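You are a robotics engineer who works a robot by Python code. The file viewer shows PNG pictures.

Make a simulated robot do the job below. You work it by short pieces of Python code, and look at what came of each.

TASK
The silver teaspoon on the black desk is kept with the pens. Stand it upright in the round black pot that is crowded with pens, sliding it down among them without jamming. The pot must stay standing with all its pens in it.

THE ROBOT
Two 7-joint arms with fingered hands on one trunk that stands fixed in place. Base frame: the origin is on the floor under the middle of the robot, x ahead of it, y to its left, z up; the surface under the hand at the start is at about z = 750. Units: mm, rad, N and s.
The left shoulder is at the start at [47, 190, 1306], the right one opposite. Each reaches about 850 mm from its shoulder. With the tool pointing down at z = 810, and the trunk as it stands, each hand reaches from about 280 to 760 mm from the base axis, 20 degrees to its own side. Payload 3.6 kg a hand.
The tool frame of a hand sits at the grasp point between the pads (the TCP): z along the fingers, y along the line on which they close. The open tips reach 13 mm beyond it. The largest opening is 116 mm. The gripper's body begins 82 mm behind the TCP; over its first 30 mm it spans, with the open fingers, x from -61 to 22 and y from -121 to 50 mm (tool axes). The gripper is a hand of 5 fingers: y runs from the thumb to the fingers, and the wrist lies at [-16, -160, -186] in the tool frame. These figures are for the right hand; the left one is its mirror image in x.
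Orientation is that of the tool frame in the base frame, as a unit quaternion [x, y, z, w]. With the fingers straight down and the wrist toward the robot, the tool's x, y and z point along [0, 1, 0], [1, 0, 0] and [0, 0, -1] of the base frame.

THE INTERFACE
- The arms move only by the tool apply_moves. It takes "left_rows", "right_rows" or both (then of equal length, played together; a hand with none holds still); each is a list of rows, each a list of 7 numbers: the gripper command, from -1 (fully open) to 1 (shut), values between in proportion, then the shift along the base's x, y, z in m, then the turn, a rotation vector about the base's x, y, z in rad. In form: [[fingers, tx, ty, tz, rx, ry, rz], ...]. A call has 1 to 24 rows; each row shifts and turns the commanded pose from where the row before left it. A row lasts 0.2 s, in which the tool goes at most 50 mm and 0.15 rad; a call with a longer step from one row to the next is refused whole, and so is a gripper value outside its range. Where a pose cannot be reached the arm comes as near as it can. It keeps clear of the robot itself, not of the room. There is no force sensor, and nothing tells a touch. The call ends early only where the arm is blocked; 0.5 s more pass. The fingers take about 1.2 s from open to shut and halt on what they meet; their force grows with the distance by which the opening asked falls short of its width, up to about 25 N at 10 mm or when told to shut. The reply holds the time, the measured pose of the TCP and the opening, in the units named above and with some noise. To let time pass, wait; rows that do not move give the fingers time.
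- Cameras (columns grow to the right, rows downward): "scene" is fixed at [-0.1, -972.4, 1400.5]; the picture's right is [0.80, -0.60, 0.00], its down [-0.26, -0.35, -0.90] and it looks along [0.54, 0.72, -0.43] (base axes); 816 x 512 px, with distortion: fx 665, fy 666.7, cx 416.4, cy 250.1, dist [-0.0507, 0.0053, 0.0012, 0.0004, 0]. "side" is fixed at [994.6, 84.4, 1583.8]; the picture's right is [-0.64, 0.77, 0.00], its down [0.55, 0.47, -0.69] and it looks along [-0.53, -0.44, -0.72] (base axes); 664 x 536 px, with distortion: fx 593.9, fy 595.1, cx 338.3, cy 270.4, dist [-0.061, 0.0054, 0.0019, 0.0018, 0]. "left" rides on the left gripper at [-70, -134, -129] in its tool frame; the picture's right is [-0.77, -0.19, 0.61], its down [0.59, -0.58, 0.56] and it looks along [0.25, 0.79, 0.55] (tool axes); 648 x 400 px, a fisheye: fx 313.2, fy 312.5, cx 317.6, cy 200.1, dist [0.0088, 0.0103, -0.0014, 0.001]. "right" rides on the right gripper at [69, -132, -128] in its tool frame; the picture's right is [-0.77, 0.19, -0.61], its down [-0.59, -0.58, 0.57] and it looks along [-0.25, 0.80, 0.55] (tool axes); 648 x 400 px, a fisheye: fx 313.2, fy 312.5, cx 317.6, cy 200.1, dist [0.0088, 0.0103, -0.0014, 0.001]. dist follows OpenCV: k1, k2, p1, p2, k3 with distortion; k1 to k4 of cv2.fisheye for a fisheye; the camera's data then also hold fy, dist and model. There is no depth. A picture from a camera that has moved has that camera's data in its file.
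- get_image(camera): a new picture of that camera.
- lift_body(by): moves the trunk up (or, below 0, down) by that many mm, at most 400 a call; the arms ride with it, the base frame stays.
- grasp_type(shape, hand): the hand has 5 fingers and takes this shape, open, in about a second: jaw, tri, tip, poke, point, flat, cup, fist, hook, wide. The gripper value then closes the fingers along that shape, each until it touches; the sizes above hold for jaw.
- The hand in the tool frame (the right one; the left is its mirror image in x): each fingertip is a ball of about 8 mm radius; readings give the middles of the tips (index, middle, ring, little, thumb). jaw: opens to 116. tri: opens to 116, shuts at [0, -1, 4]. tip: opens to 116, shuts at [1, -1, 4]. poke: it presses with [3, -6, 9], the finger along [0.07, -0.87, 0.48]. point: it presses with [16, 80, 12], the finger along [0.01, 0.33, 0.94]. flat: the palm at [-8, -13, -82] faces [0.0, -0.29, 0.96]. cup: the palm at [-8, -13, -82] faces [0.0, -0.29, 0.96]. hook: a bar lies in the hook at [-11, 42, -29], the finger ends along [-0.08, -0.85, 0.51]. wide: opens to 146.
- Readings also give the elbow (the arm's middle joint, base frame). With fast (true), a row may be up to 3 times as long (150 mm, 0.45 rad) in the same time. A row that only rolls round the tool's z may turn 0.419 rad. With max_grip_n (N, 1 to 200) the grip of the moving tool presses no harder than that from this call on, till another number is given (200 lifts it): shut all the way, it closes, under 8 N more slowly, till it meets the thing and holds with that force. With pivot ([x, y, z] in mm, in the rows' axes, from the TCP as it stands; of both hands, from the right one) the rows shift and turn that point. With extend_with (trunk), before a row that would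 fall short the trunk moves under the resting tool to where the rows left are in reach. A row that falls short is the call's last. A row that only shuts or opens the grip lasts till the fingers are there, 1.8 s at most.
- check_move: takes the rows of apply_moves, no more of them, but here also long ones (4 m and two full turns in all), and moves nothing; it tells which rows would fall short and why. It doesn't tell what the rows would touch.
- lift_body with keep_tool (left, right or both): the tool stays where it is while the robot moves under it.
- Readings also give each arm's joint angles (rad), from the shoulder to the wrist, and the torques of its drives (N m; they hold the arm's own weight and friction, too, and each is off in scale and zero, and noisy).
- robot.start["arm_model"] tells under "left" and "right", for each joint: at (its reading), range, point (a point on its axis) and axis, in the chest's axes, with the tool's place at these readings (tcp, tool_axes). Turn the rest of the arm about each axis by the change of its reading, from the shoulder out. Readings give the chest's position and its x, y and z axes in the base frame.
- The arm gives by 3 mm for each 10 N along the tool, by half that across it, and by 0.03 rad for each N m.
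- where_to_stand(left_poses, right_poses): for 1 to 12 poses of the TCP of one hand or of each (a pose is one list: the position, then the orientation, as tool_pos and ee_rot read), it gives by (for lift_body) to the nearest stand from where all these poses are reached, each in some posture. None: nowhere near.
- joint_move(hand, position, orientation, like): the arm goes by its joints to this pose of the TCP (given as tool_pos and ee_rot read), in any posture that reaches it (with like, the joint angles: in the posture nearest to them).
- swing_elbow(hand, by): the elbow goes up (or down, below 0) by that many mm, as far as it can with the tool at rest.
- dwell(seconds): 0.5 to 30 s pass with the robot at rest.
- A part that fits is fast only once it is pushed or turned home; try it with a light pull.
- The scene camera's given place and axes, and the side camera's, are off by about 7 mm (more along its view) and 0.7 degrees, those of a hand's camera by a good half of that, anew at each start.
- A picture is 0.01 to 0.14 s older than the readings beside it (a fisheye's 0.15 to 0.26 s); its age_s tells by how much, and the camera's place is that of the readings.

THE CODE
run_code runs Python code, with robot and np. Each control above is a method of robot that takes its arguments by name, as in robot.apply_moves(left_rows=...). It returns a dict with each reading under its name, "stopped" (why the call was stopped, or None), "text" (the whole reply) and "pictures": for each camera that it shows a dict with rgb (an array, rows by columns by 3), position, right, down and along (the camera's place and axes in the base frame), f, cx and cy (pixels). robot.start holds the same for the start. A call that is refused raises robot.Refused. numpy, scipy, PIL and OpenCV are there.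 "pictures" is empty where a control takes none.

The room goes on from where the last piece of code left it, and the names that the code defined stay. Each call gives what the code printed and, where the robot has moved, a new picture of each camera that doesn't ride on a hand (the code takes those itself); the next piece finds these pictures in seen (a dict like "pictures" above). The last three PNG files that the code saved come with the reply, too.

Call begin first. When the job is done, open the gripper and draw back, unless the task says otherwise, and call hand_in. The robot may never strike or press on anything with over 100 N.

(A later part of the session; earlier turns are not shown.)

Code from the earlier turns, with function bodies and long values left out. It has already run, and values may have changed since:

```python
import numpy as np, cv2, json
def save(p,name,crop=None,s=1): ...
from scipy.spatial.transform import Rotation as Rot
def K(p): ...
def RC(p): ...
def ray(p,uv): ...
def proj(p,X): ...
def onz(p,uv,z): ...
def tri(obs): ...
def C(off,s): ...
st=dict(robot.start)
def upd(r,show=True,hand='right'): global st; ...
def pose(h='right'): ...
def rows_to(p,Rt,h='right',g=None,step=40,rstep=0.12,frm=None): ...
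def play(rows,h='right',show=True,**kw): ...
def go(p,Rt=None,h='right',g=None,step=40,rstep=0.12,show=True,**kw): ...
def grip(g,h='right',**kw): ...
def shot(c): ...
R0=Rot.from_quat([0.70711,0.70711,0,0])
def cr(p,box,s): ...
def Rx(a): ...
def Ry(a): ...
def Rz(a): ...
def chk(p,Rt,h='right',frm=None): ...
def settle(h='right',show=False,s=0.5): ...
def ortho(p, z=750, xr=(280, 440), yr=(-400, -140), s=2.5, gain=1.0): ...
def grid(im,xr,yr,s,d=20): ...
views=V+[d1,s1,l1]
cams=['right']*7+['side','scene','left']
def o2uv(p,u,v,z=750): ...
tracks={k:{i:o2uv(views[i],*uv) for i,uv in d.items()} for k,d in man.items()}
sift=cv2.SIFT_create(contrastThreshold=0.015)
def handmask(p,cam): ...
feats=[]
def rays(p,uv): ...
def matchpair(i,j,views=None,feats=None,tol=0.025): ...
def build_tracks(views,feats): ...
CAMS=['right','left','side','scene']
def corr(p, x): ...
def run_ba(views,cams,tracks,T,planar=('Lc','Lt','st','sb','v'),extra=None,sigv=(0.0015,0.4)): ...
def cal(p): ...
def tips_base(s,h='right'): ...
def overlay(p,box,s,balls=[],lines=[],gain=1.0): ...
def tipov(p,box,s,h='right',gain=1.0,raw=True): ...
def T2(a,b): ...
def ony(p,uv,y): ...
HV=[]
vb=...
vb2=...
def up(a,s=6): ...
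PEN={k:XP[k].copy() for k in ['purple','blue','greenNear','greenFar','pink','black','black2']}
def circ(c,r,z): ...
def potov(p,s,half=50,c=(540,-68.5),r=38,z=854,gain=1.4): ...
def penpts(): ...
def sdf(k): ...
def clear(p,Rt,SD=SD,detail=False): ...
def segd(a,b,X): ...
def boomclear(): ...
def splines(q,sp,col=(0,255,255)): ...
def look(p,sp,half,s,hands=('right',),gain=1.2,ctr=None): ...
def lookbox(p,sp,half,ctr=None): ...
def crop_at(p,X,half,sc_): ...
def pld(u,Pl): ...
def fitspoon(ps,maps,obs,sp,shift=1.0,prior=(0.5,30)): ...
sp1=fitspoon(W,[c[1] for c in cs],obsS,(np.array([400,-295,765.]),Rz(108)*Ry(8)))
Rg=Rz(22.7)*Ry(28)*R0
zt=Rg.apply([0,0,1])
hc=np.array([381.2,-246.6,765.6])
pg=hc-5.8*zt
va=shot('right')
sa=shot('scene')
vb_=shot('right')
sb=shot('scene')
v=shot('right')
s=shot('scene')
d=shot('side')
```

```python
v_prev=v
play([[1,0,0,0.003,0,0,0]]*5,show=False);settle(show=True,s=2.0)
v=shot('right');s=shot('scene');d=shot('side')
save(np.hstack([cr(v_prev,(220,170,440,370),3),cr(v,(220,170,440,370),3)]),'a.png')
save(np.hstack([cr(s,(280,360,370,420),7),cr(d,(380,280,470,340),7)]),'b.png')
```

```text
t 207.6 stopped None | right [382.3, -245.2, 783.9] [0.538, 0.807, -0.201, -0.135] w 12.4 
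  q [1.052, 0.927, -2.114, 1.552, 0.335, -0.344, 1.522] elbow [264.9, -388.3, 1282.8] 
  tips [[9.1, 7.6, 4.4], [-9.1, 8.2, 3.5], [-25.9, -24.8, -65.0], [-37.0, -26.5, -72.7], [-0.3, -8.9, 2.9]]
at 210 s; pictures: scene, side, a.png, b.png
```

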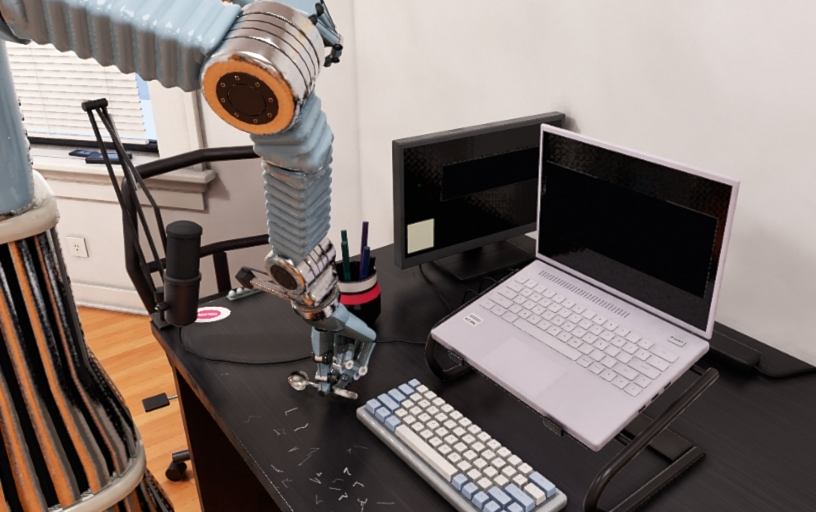

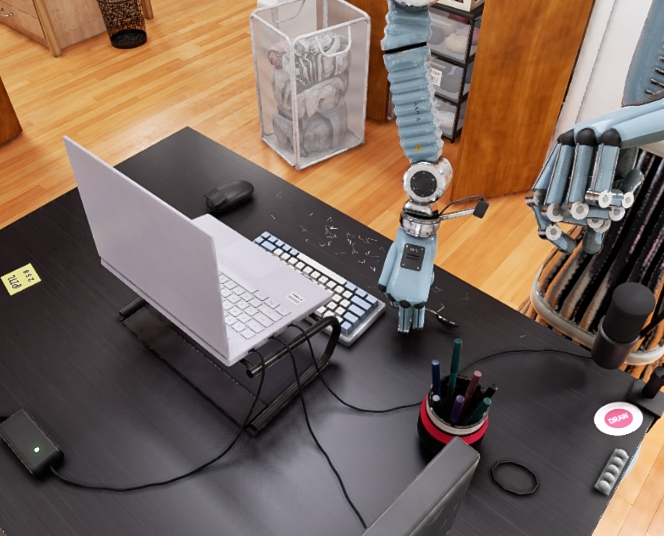

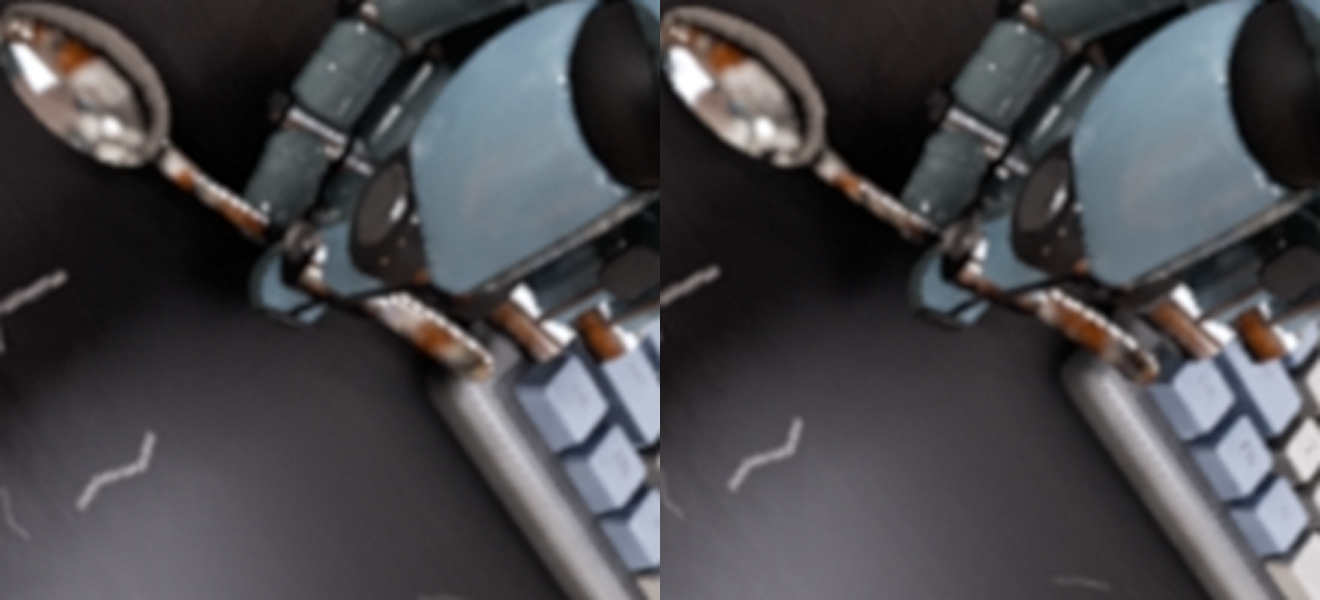

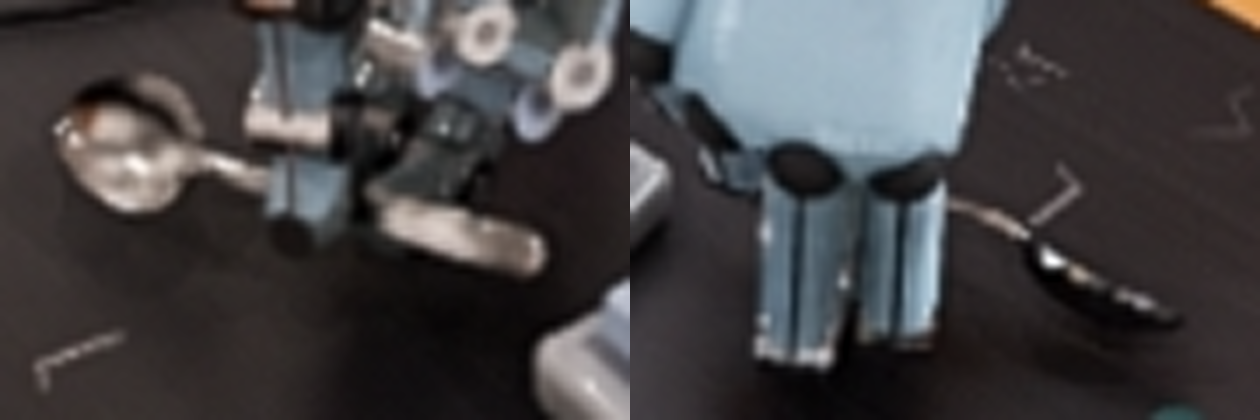

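```python
go([375,-230,900],None,step=15);
RH=Rz(55)*Rx(90)*R0;pH=np.array([385,-190,960.])
print(chk(pH,RH)['text'][:300])
RL=Rz(-125)*Rx(20)*R0
print(chk(pH+[0,0,62],RL,'left')['text'][:300])
print(chk(pH+[0,0,160],RL,'left')['text'][:300])
```

```text
t 214.1 stopped None | right [373.9, -230.0, 897.9] [0.537, 0.808, -0.201, -0.133] w 12.3 
  q [1.384, 1.108, -2.257, 1.948, 0.476, -0.464, 1.492] elbow [269.1, -407.3, 1384.1] 
  tips [[9.1, 7.6, 4.4], [-9.1, 8.2, 3.5], [-25.9, -24.8, -65.0], [-37.0, -26.5, -72.7], [-0.3, -8.9, 2.9]]
right hand would fall short: row 6 (row 6: the arm is stretched; short by 11.0 mm and 0.244 rad; the last pose is in reach with the trunk moved by -150.0 mm; with extend_with the robot looks for a place from which the rows are in reach)
right fingertips at the last pose, as now bent (base frame): [[
every row is in reach
left fingertips at the last pose, as now bent (base frame): [[380.0, -199.0, 1021.0], [392.0, -173.0, 1067.0], [407.0, -172.0, 1082.0], [414.0, -175.0, 1094.0], [393.0, -180.0, 1021.0]]
every row is in reach
left fingertips at the last pose, as now bent (base frame): [[380.0, -199.0, 1119.0], [392.0, -173.0, 1165.0], [407.0, -172.0, 1180.0], [414.0, -175.0, 1192.0], [393.0, -180.0, 1119.0]]
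at 216 s; pictures: scene, side
```

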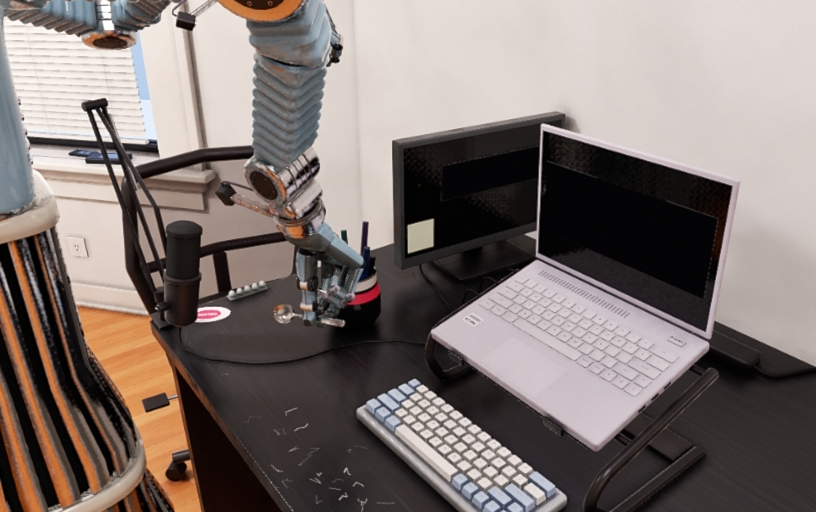

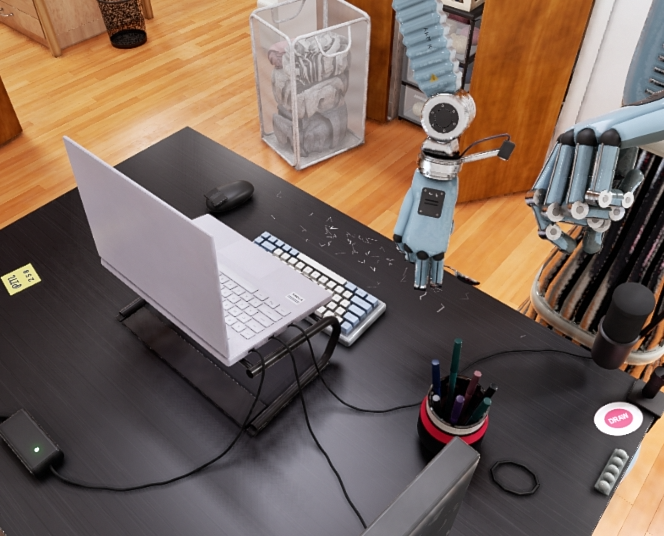

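```python
def ok(p,Rt,h='right'):
    t=chk(p,Rt,h)['text'];return 'OK' if 'every row is in reach' in t else t[t.find('(')+1:][:70]
for phi,beta,pp in [(55,60,[380,-190,960]),(55,70,[370,-190,1000]),(45,70,[380,-190,960]),(45,60,[380,-190,960]),(45,90,[380,-190,1000]),(35,70,[380,-190,960])]:
    Rr=Rz(phi)*Rx(beta)*R0;Rl=Rz(phi-180)*Rx(110-beta)*R0;pp=np.array(pp,float);sdir=Rr.apply([1,0,0])
    print(phi,beta,pp,'| R',ok(pp,Rr),'| R+',ok(pp-40*sdir-60*Rr.apply([0,0,1]),Rr),'| L',ok(pp+62*sdir,Rl,'left'),ok(pp+160*sdir,Rl,'left'))
```

```text
55 60 [ 380. -190.  960.] | R OK | R+ row 4: the arm is stretched; short by 6.0 mm and 0.087 rad; the last p | L OK OK
55 70 [ 370. -190. 1000.] | R OK | R+ row 5: the arm is stretched; short by 9.0 mm and 0.105 rad; the last p | L OK OK
45 70 [ 380. -190.  960.] | R OK | R+ row 5: the arm is stretched; short by 8.0 mm and 0.122 rad; the last p | L OK OK
45 60 [ 380. -190.  960.] | R OK | R+ OK | L OK OK
45 90 [ 380. -190. 1000.] | R OK | R+ row 5: the arm is stretched; short by 4.0 mm and 0.07 rad; the last po | L OK OK
35 70 [ 380. -190.  960.] | R OK | R+ OK | L OK OK
at 228 s; pictures: scene, side
```

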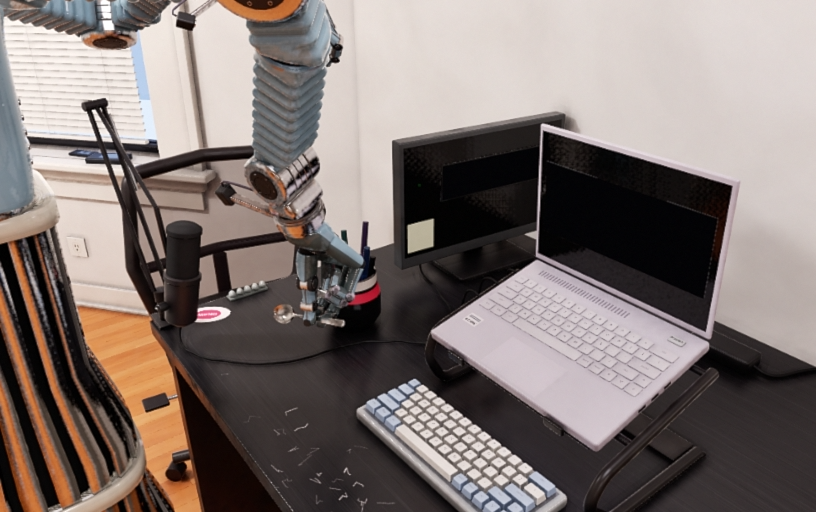

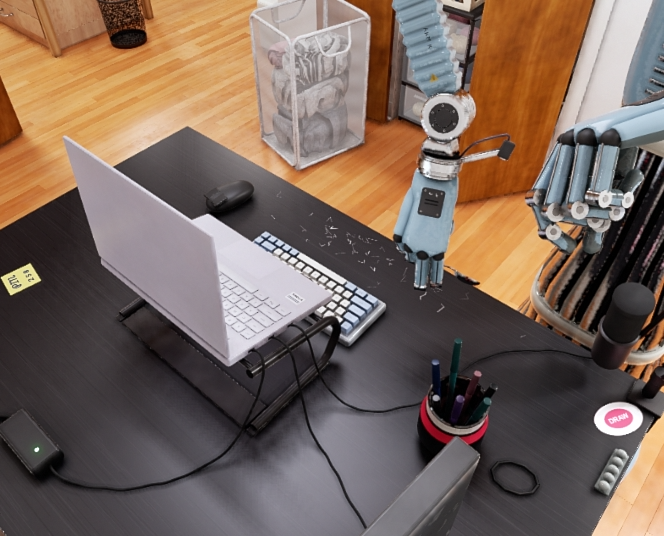

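```python
phi,beta=40,70
RH=Rz(phi)*Rx(beta)*R0;pH=np.array([380,-180,970.]);RL=Rz(phi-180)*Rx(110-beta)*R0;sdir=RH.apply([1,0,0])
print(ok(pH,RH))
go([378,-210,950],Rz(30)*Rx(30)*Ry(10)*R0,rstep=0.06,step=15);v0=shot('right');sA=shot('scene');dA=shot('side')
go(pH,RH,rstep=0.06,step=15,show=False);settle(show=True)
v=shot('right');s=shot('scene');d=shot('side')
print(ok(pH+170*sdir,RL,'left'))
save(np.hstack([cr(v_prev,(200,150,440,370),2.5),cr(v,(200,150,440,370),2.5)]),'a.png')
```

```text
OK
t 233.5 stopped None | right [378.9, -210.8, 952.2] [0.46, 0.845, 0.056, -0.266] w 12.3 
  q [1.124, 1.353, -2.016, 1.763, 0.422, 0.321, 1.426] elbow [194.7, -461.5, 1369.4] 
  tips [[9.1, 7.6, 4.4], [-9.1, 8.2, 3.5], [-25.9, -24.8, -65.0], [-37.0, -26.5, -72.7], [-0.3, -8.9, 2.9]]
t 239.7 stopped None | right [379.8, -179.5, 970.3] [0.348, 0.741, 0.244, -0.521] w 12.3 
  q [0.909, 1.021, -1.988, 1.124, 0.527, 1.211, 1.787] elbow [229.4, -414.8, 1272.1] 
  tips [[9.1, 7.6, 4.4], [-9.1, 8.2, 3.5], [-25.9, -24.8, -65.0], [-37.0, -26.5, -72.7], [-0.3, -8.9, 2.9]]
OK
at 243 s; pictures: scene, side, a.png
```

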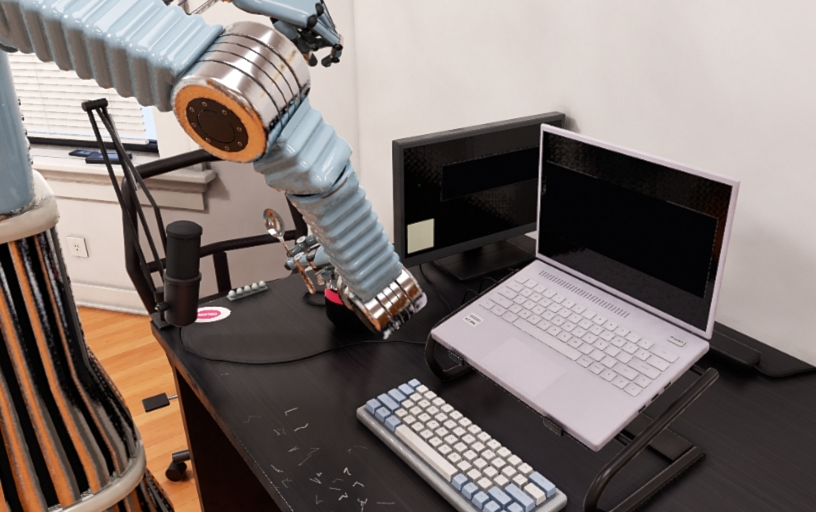

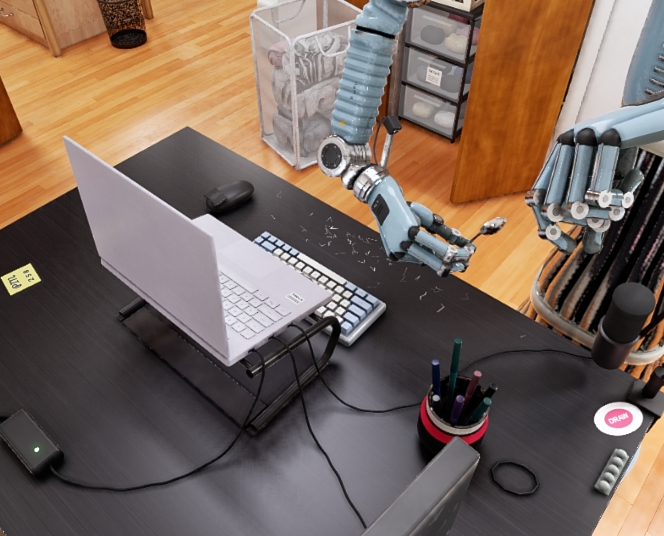

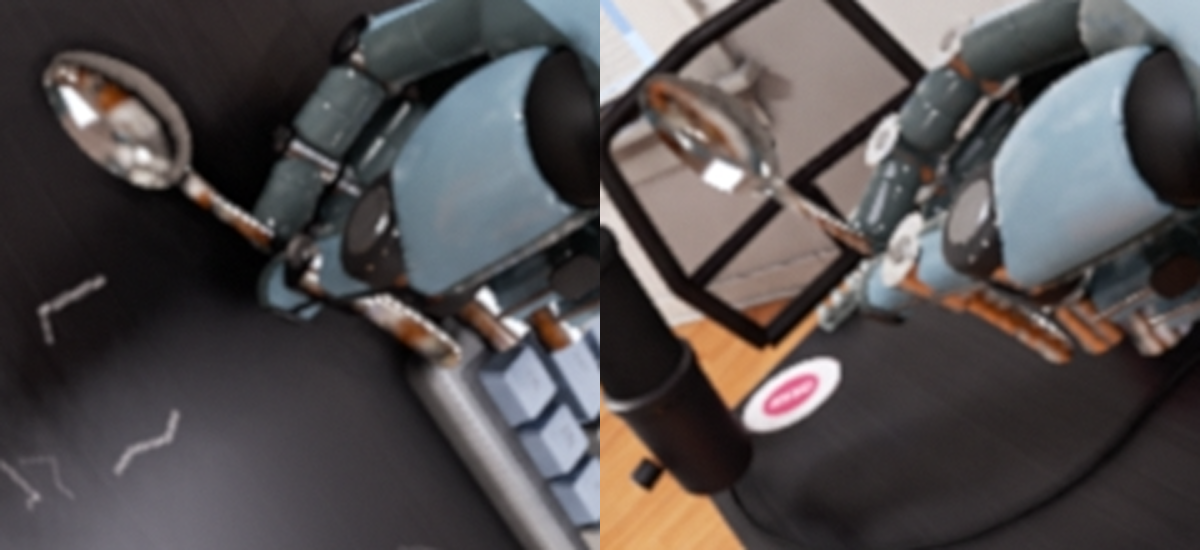

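```python
grip(0.35,'left',show=False)
go([430,-90,1180],Rz(-100)*Rx(35)*R0,'left',show=False);print(boomclear(),st['left_elbow'])
go(pH+170*sdir,RL,'left',show=False);settle('left',True);print(boomclear())
l=shot('left');v=shot('right');s=shot('scene');d=shot('side')
save(l,'a.png',s=2);save(v,'b.png',s=2)
```

```text
(169, 166, 280) [286.2, 356.7, 1272.0]
t 250.0 stopped None | left [341.6, -136.0, 1131.2] [0.851, -0.399, 0.309, 0.144] w 39.5 
  q [0.944, 0.641, -0.967, 1.92, 1.819, -0.948, -1.625] elbow [290.4, 315.6, 1239.8] 
  tips [[-0.4, 26.1, 5.4], [9.4, -20.1, -40.8], [25.7, -26.6, -50.2], [36.7, -28.3, -60.1], [-1.6, -27.4, 5.3]]
(128, 126, 267)
at 250 s; pictures: scene, side, a.png, b.png
```

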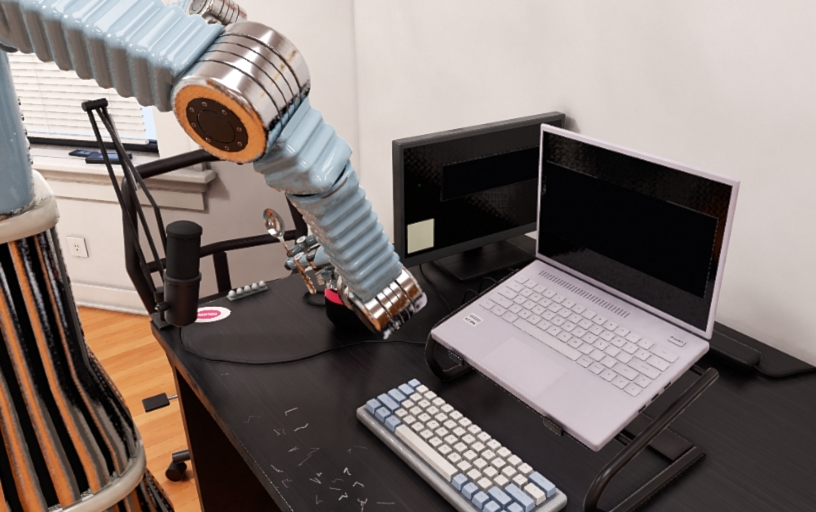

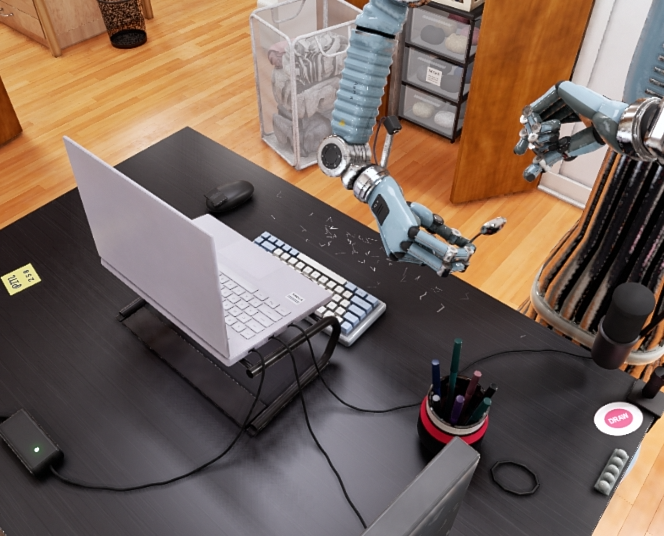

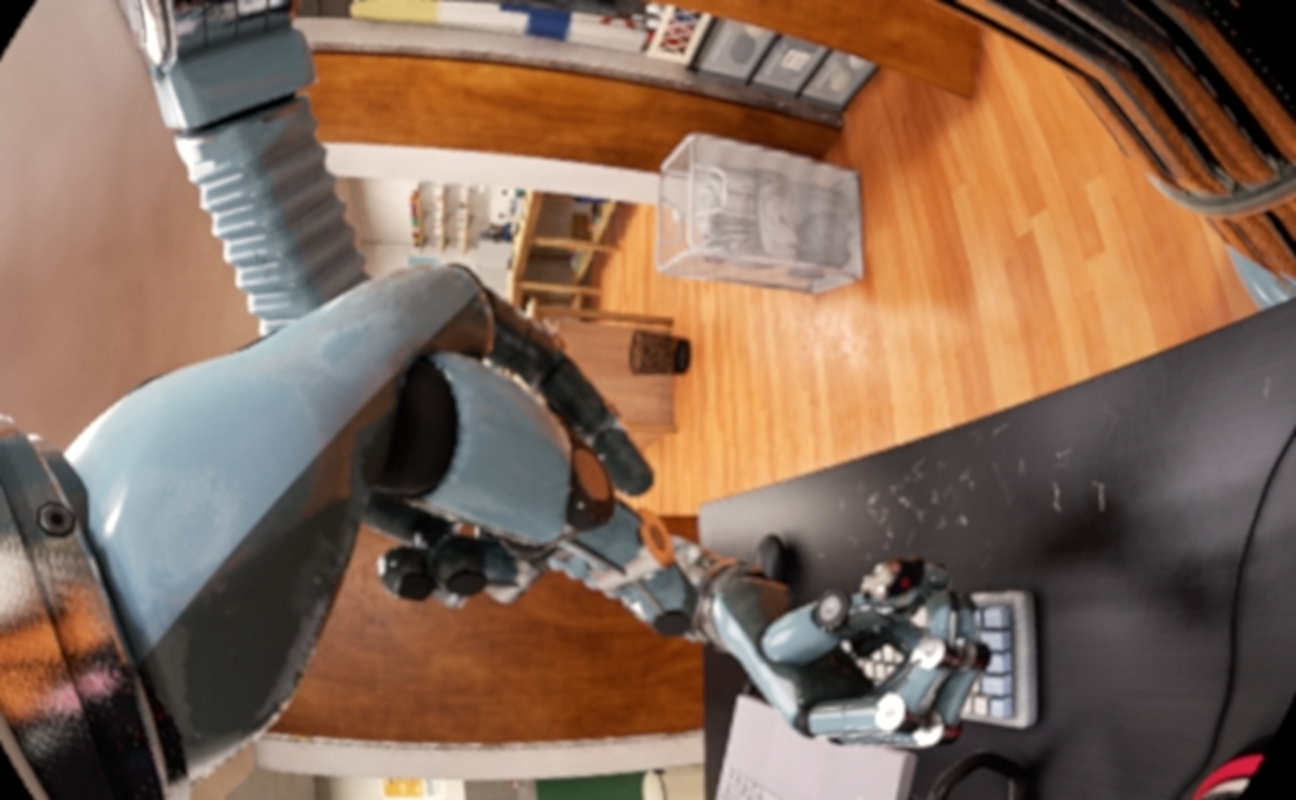

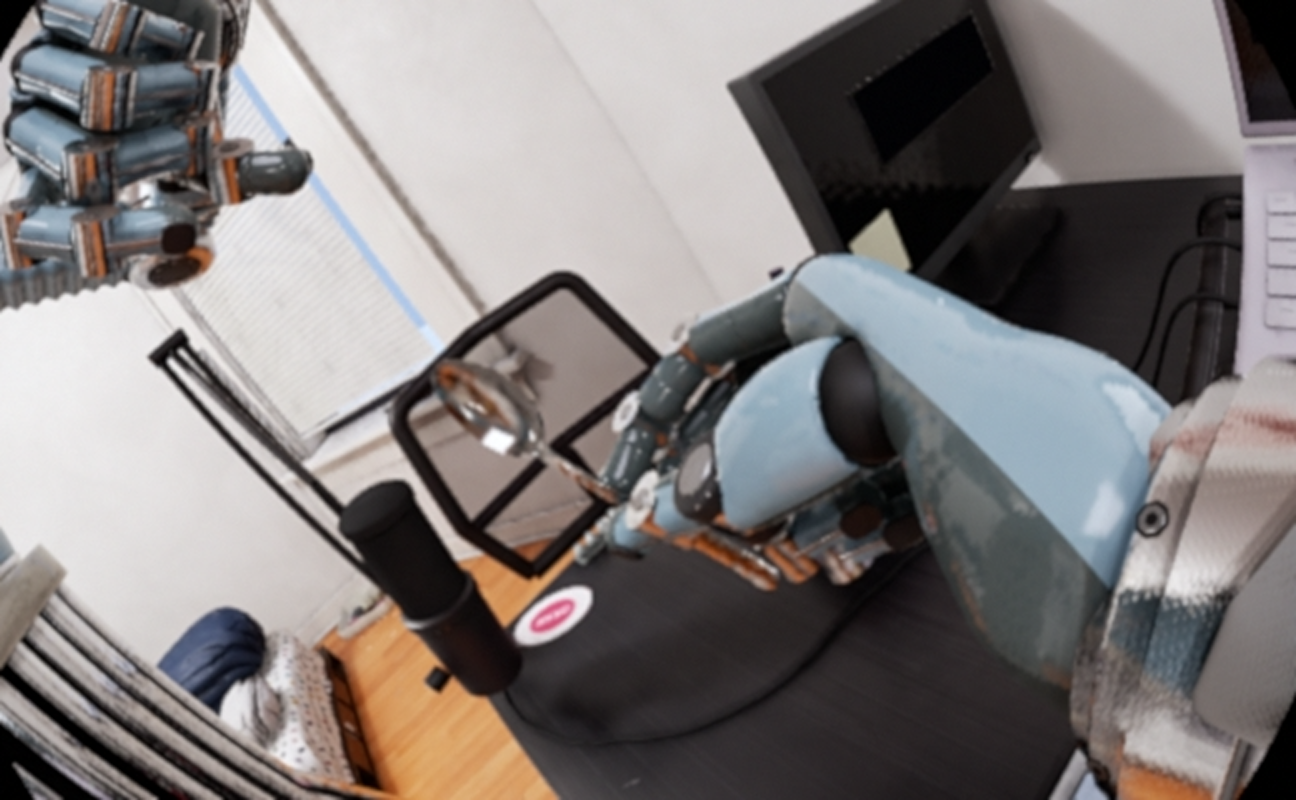

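```python
r=upd(robot.swing_elbow(hand='left',by=70),hand='left');print(boomclear())
settle('left')
l=shot('left');v=shot('right');s=shot('scene');d=shot('side')
W=[v,l,s,d];ctr=pH+15*sdir
cs=[crop_at(p,c,h,k) for p,c,h,k in zip(W,(ctr,pH+55*sdir,ctr,ctr),(100,50,50,50),(3,6,6,6))]
for i in range(2): save(np.hstack([cs[2*i][0],cs[2*i+1][0]]),'ab'[i]+'.png')
```

```text
t 251.0 stopped None | left [341.9, -135.9, 1131.2] [0.852, -0.398, 0.309, 0.144] w 39.5 
  q [1.169, 0.752, -1.251, 1.927, 2.061, -0.7, -1.754] elbow [316.0, 327.3, 1305.7] 
  tips [[-0.4, 26.1, 5.4], [9.4, -20.1, -40.8], [25.7, -26.6, -50.2], [36.7, -28.3, -60.1], [-1.6, -27.4, 5.3]]
(186, 183, 267)
at 252 s; pictures: scene, side, a.png, b.png
```

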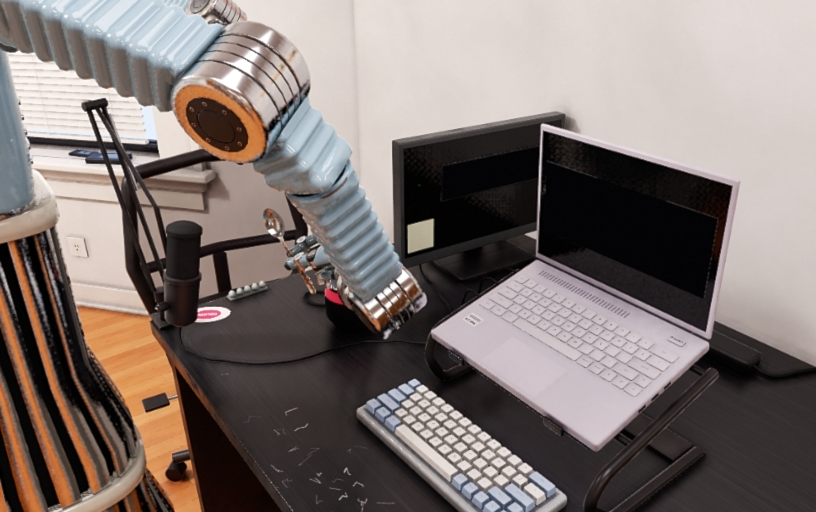

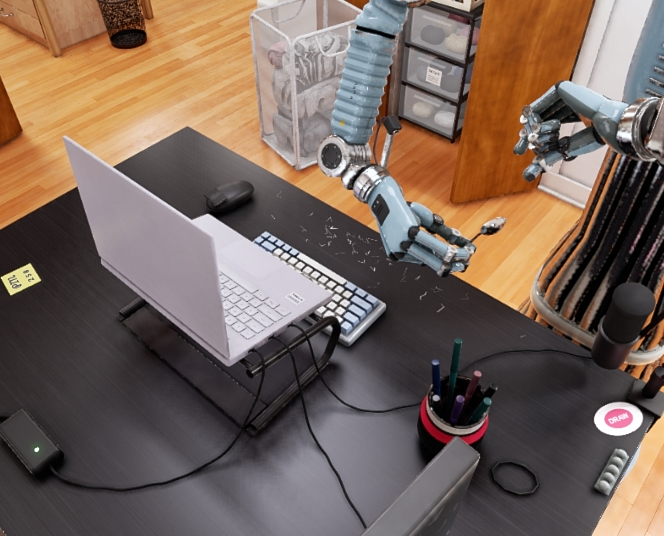

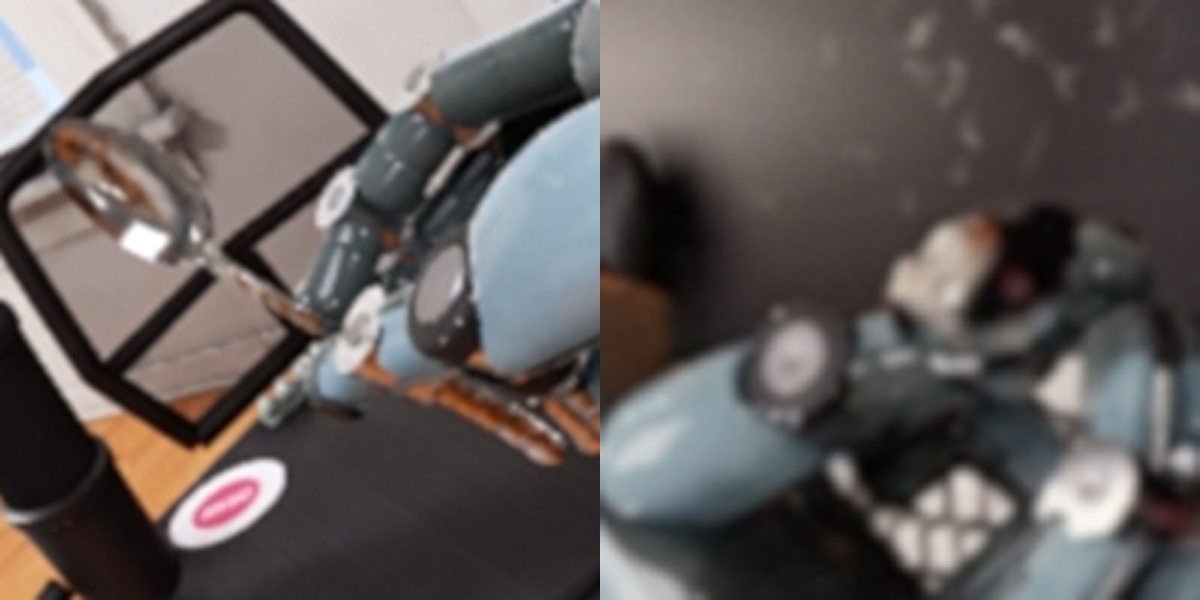

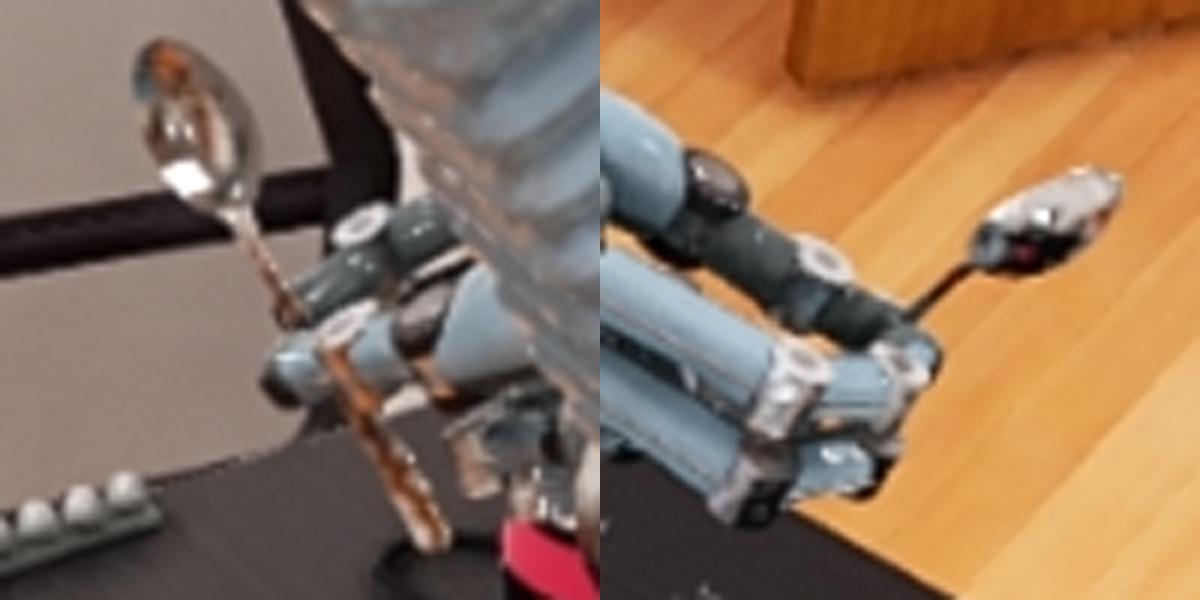

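```python
obsS=[dict(tip=(50,128),neck=(205,255),end=(558,458),out=[(85,120),(135,135),(180,165),(208,205),(48,165),(75,205),(115,243),(160,263)],cl=[(250,285),(300,317),(470,405)]),
None,
dict(tip=(155,38),neck=(238,218),end=(436,549),out=[(195,50),(235,88),(257,135),(260,180),(133,75),(142,130),(165,180),(200,210)],cl=[(265,265),(290,310),(385,455)]),
dict(tip=(522,177),neck=(372,262),out=[(480,167),(430,187),(390,215)],cl=[(340,290),(310,318)])]
p,Rt=pose()
Rs=Rt*Rot.from_matrix(np.array([[1,0,0],[0,0,1],[0,-1,0]]).T)
guess=(p+Rt.apply([0,0,5])-Rs.apply([57,0,7]),Rs)
idx=[0,2,3]
sp2=fitspoon([W[i] for i in idx],[cs[i][1] for i in idx],[obsS[i] for i in idx],guess,shift=1.2)
print('in tool: axes',(Rt.inv()*sp2[1]).as_matrix().T.round(2).tolist(),'TCP in spoon frame',sp2[1].inv().apply(p-sp2[0]),'tips',sp2[1].inv().apply(tips_base(st)[[0,1,4]]-sp2[0]))
ims=[look(q,sp2,h,k) for q,h,k in zip(W,(100,50,50,50),(3,6,6,6))]
save(np.hstack(ims[:2]),'a.png');save(np.hstack(ims[2:]),'b.png')
```

```text
rms 0.97 shifts [ 0.6  0.6 -0.2 -0.6 -0.4 -1.2] sd [1.  1.2 1.1] [0.9 0.8 1.7]
end [ 391.954 -205.092  922.303] neck [ 370.249 -160.781 1001.647] tip [ 364.719 -134.78  1039.984] 
 axes [[-0.16, 0.53, 0.83], [-0.58, 0.63, -0.51], [-0.8, -0.57, 0.21]] zyx [106.393 -56.375 -67.534]
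in tool: axes [[0.96, 0.22, 0.2], [-0.19, -0.05, 0.98], [0.22, -0.97, -0.0]] TCP in spoon frame [55.461 -1.334  8.854] tips [[66.684  0.897  3.468]
 [49.241  3.461 -1.177]
 [53.799  1.972 17.457]]
at 252 s; pictures: a.png, b.png
```

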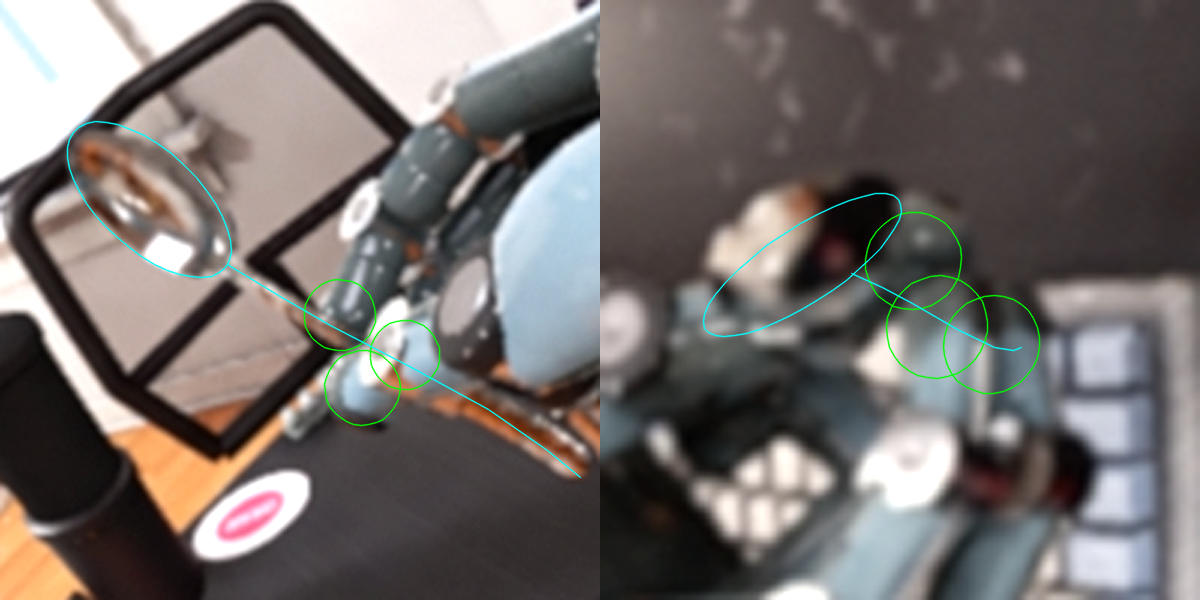

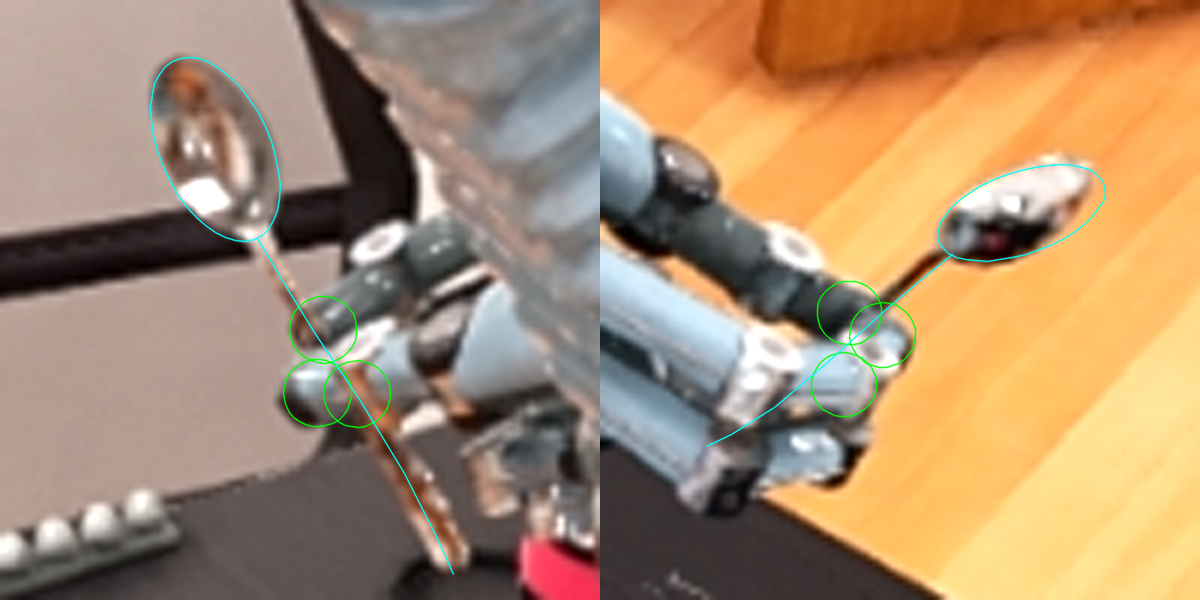

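```python
views2=views+[h[2] for h in HV]+[vb,vb2,l]
cams2=cams+['left']*len(HV)+['right','right','left']
feats2=list(feats)
for p,c in list(zip(views2,cams2))[len(feats):]:
    g=cv2.cvtColor(p['rgb'],cv2.COLOR_RGB2GRAY);g=(255*(g/255.)**0.7).astype(np.uint8)
    kp,de=sift.detectAndCompute(g,handmask(p,c));feats2.append((np.array([k.pt for k in kp]),de))
T2_=build_tracks(views2,feats2)
print(len(T2_),np.bincount([i for t in T2_.values() for i in t]))
# well-conditioned tracks only
def angspan(t):
    ds=np.array([ray(views2[i],uv)[1] for i,uv in t.items()]);return np.degrees(np.arccos((ds@ds.T).min()))
T2_={k:t for k,t in T2_.items() if angspan(t)>4}
print(len(T2_))
xb2,vs2,XP2=run_ba(views2,cams2,tracks,T2_)
```

```text
1381 [139 224 153 110 112  67 151  37  49 115 172  86 245 243 235 134 174 165 315 216 115]
1045
it 5 cost 3935.612344351848 m 5461 desk z 749.619649569845 0.5691585371060052
right [0.1   0.11  0.129] [ -3.926   3.415 -10.219] +- [0.066 0.055 0.048] [0.489 0.441 0.435]
left [ 0.189 -0.027  0.051] [ 0.393 -0.881  0.443] +- [0.056 0.052 0.048] [0.503 0.432 0.533]
side [ 0.193  0.17  -0.143] [ 4.645 -0.924  2.356] +- [0.059 0.085 0.136] [1.645 1.238 2.11 ]
scene [-0.01   0.252  0.301] [-4.544  3.191 11.782] +- [0.096 0.099 0.084] [1.95  1.851 1.57 ]
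Lc [ 321.9 -218.6  749.7] [0.4 0.4 0.6] [0.3, 0.2, 0.5, 0.1, 0.1, 0.3, 0.1, 0.2]
Lt [ 340.1 -220.5  749.6] [0.4 0.4 0.6] [0.3, 0.1, 0.2, 0.2, 0.4, 0.4, 0.2, 0.2, 0.2]
st [ 335.6 -261.4  749.6] [0.4 0.4 0.6] [0.2, 0.2, 0.1, 0.0, 0.2, 0.2, 0.2, 0.6]
sb [ 313.  -263.7  749.6] [0.4 0.4 0.6] [0.2, 0.1, 0.2, 0.2, 0.1, 0.2, 0.2]
end [ 368.1 -303.4  752.7] [0.4 0.4 0.6] [0.3, 0.5, 0.4, 0.3, 0.5, 1.1, 0.2, 0.2]
tip [ 369.5 -163.8  759.4] [0.4 0.4 0.7] [0.3, 0.1, 0.1, 0.1, 2.7, 1.0, 0.3, 0.2]
neck [ 369.1 -210.4  762. ] [0.4 0.4 0.7] [0.3, 0.6, 0.4, 0.4, 2.6, 0.2, 0.1, 0.5, 1.3]
v [ 332.9 -371.5  749.6] [0.5 0.5 0.6] [0.3, 1.0, 0.3]
purple [582.8 -52.2 931.1] [0.4 0.4 0.6] [0.3, 0.1, 0.5, 0.2, 0.5]
blue [ 545.2 -112.1  914.8] [0.4 0.4 0.6] [0.6, 0.2, 0.1, 0.2, 0.2]
greenNear [ 507.1 -103.   931.3] [0.4 0.4 0.6] [0.5, 0.1, 0.4, 0.5, 0.5]
greenFar [552.3 -26.7 913.5] [0.4 0.4 0.6] [0.2, 0.2, 0.1, 0.5, 0.5]
pink [501.4 -65.5 881.9] [0.4 0.4 0.6] [0.3, 0.1, 0.1, 0.4, 0.5]
black [516.  -34.9 897.2] [0.5 0.5 0.6] [0.1, 0.1, 0.3, 1.1]
black2 [571.8 -88.  881.9] [0.5 0.5 1. ] [0.4, 0.3]
at 252 s; pictures: none, as the robot has not moved
```

```python
CAL={c:xb2[6*n:6*n+6].copy() for n,c in enumerate(CAMS)}
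PEN={k:XP2[k].copy() for k in PEN};PC=np.array([538.8,-68.6]);PP=penpts();RIM=circ(PC,40,851)
l=shot('left');v2=shot('right')
sp2=fitspoon([W[i] for i in idx],[cs[i][1] for i in idx],[obsS[i] for i in idx],sp2,shift=1.2)
def leftpose(sp,u=121,h=3.2,a=20,back=0):
    Xs,Ys,Zs=sp[1].as_matrix().T
    Rb=Rot.from_matrix(np.array([np.cross(Zs,-Xs),Zs,-Xs]).T)
    Rl=Rb*Ry(a)
    return sp[0]+sp[1].apply([u+back,0,h])-Rl.apply([-1,0,4.7]),Rl
pL,RL2=leftpose(sp2)
print(pL,'down dir in tool',RL2.inv().apply(-sp2[1].apply([1,0,0])),'turn',np.degrees((RL2*RL.inv()).magnitude()),ok(pL,RL2,'left'))
Xs=sp2[1].apply([1,0,0])
go(pL+90*Xs,RL2,'left',rstep=0.08,show=False)
go(pL+45*Xs,RL2,'left',step=15,show=False);settle('left',True);print(boomclear())
def four(sp,ctr,hs=(100,100,50,50),hands=('left','right'),gain=1.1):
    W=[shot('right'),shot('left'),shot('scene'),shot('side')]
    ims=[look(q,sp,h,300/h,hands=hands,ctr=ctr,gain=gain) for q,h in zip(W,hs)]
    save(np.hstack(ims[:2]),'a.png');save(np.hstack(ims[2:]),'b.png');return W
Wn=four(sp2,pL+10*Xs)
```

```text
rms 0.95 shifts [-0.2 -0.1  0.3  0.3 -0.2 -1. ] sd [1.  1.2 1. ] [0.8 1.  1.7]
end [ 390.716 -204.746  920.868] neck [ 369.025 -160.223 1000.097] tip [ 363.495 -134.112 1038.36 ] 
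 axes [[-0.16, 0.53, 0.83], [-0.59, 0.63, -0.51], [-0.8, -0.57, 0.21]] zyx [106.321 -56.222 -67.339]
[ 370.916 -137.055 1024.991] down dir in tool [-0.342 -0.     0.94 ] turn 17.26316979102667 OK
t 254.8 stopped None | left [363.9, -113.6, 1061.1] [0.817, -0.369, 0.341, 0.283] w 39.5 
  q [0.777, 0.646, -1.047, 1.595, 2.316, -0.953, -2.428] elbow [256.8, 328.4, 1198.4] 
  tips [[-0.4, 26.1, 5.4], [9.4, -20.1, -40.8], [25.7, -26.6, -50.2], [36.7, -28.3, -60.1], [-1.6, -27.4, 5.3]]
(103, 81, 193)
at 255 s; pictures: scene, side, a.png, b.png
```

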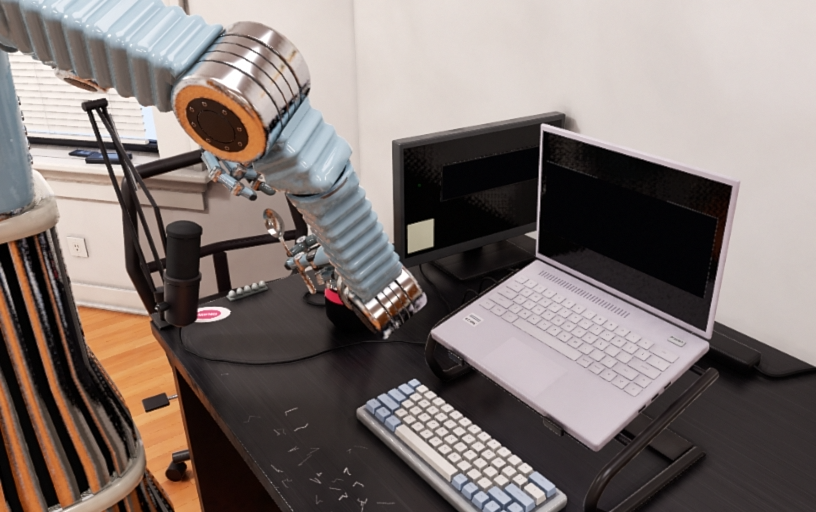

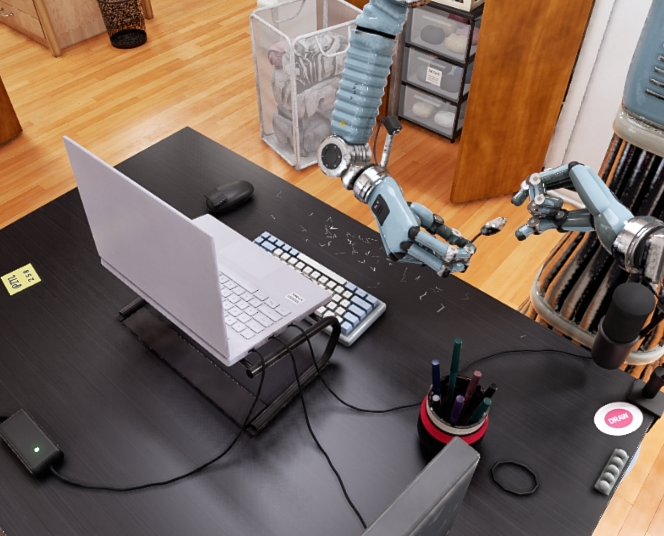

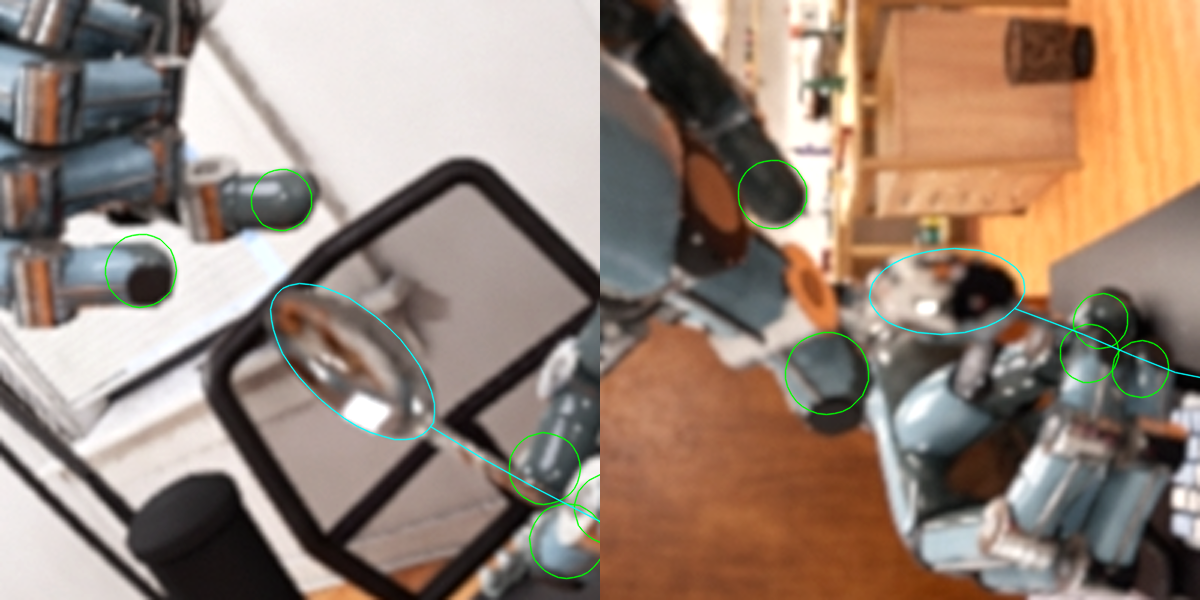

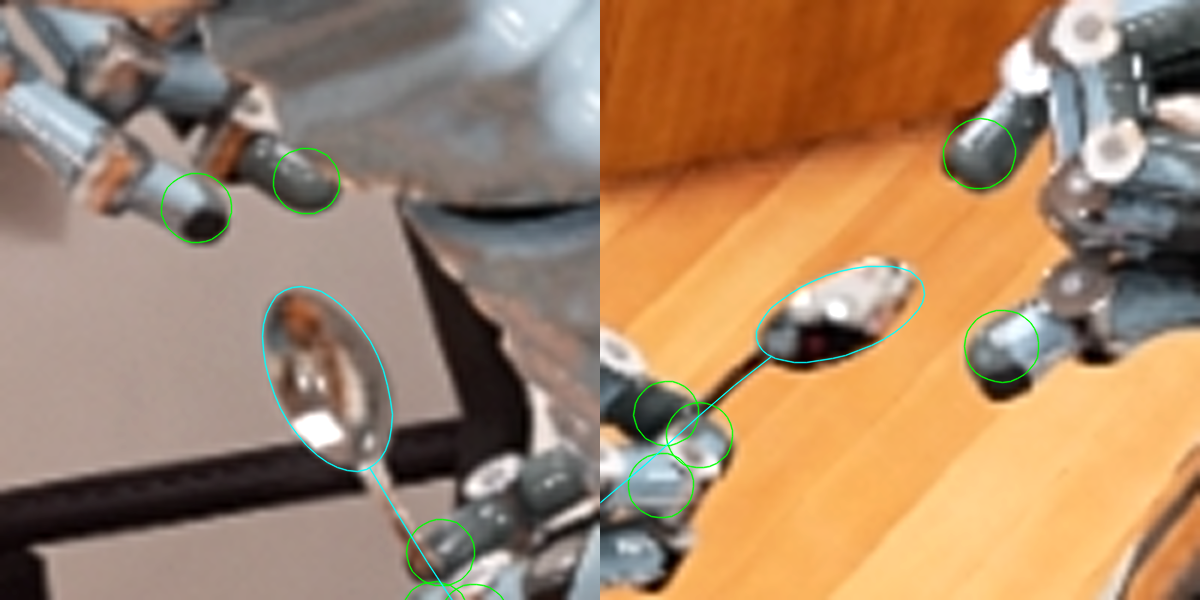

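```python
print('left cam',Wn[1]['position'])
r=upd(robot.swing_elbow(hand='left',by=70),hand='left');print(boomclear())
settle('left')
pR,RR=pose();spT=(RR.inv().apply(sp2[0]-pR),RR.inv()*sp2[1])   # spoon in right tool
def spoon_now(spT,h='right'):
    p,Rt=pose(h);return p+Rt.apply(spT[0]),Rt*spT[1]
def err():
    sp=spoon_now(spT);pl,_=leftpose(sp);return pose('left')[0]-pl
e=err();print(e,Xs@e)
go(pR+e-20*Xs,None,step=8,show=False);settle(show=True);print(err())
sp=spoon_now(spT)
Wn=four(sp,pose('left')[0]-10*Xs,hs=(75,75,40,40))
```

```text
left cam [ 391.1   82.7 1057.3]
t 255.9 stopped None | left [364.0, -113.6, 1060.9] [0.817, -0.368, 0.341, 0.284] w 39.5 
  q [1.063, 0.738, -1.47, 1.604, 2.819, -0.777, -2.777] elbow [299.0, 334.5, 1267.4] 
  tips [[-0.4, 26.1, 5.4], [9.4, -20.1, -40.8], [25.7, -26.6, -50.2], [36.7, -28.3, -60.1], [-1.6, -27.4, 5.3]]
(158, 135, 193)
[-6.916 23.455 36.109] 43.60873275229111
t 258.0 stopped None | right [376.4, -165.6, 990.5] [0.348, 0.741, 0.244, -0.521] w 12.3 
  q [0.955, 1.086, -1.986, 1.271, 0.522, 1.129, 1.777] elbow [229.2, -423.1, 1291.9] 
  tips [[9.1, 7.6, 4.4], [-9.1, 8.2, 3.5], [-25.9, -24.8, -65.0], [-37.0, -26.5, -72.7], [-0.3, -8.9, 2.9]]
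[-3.316  9.855 15.909]
at 258 s; pictures: scene, side, a.png, b.png
```

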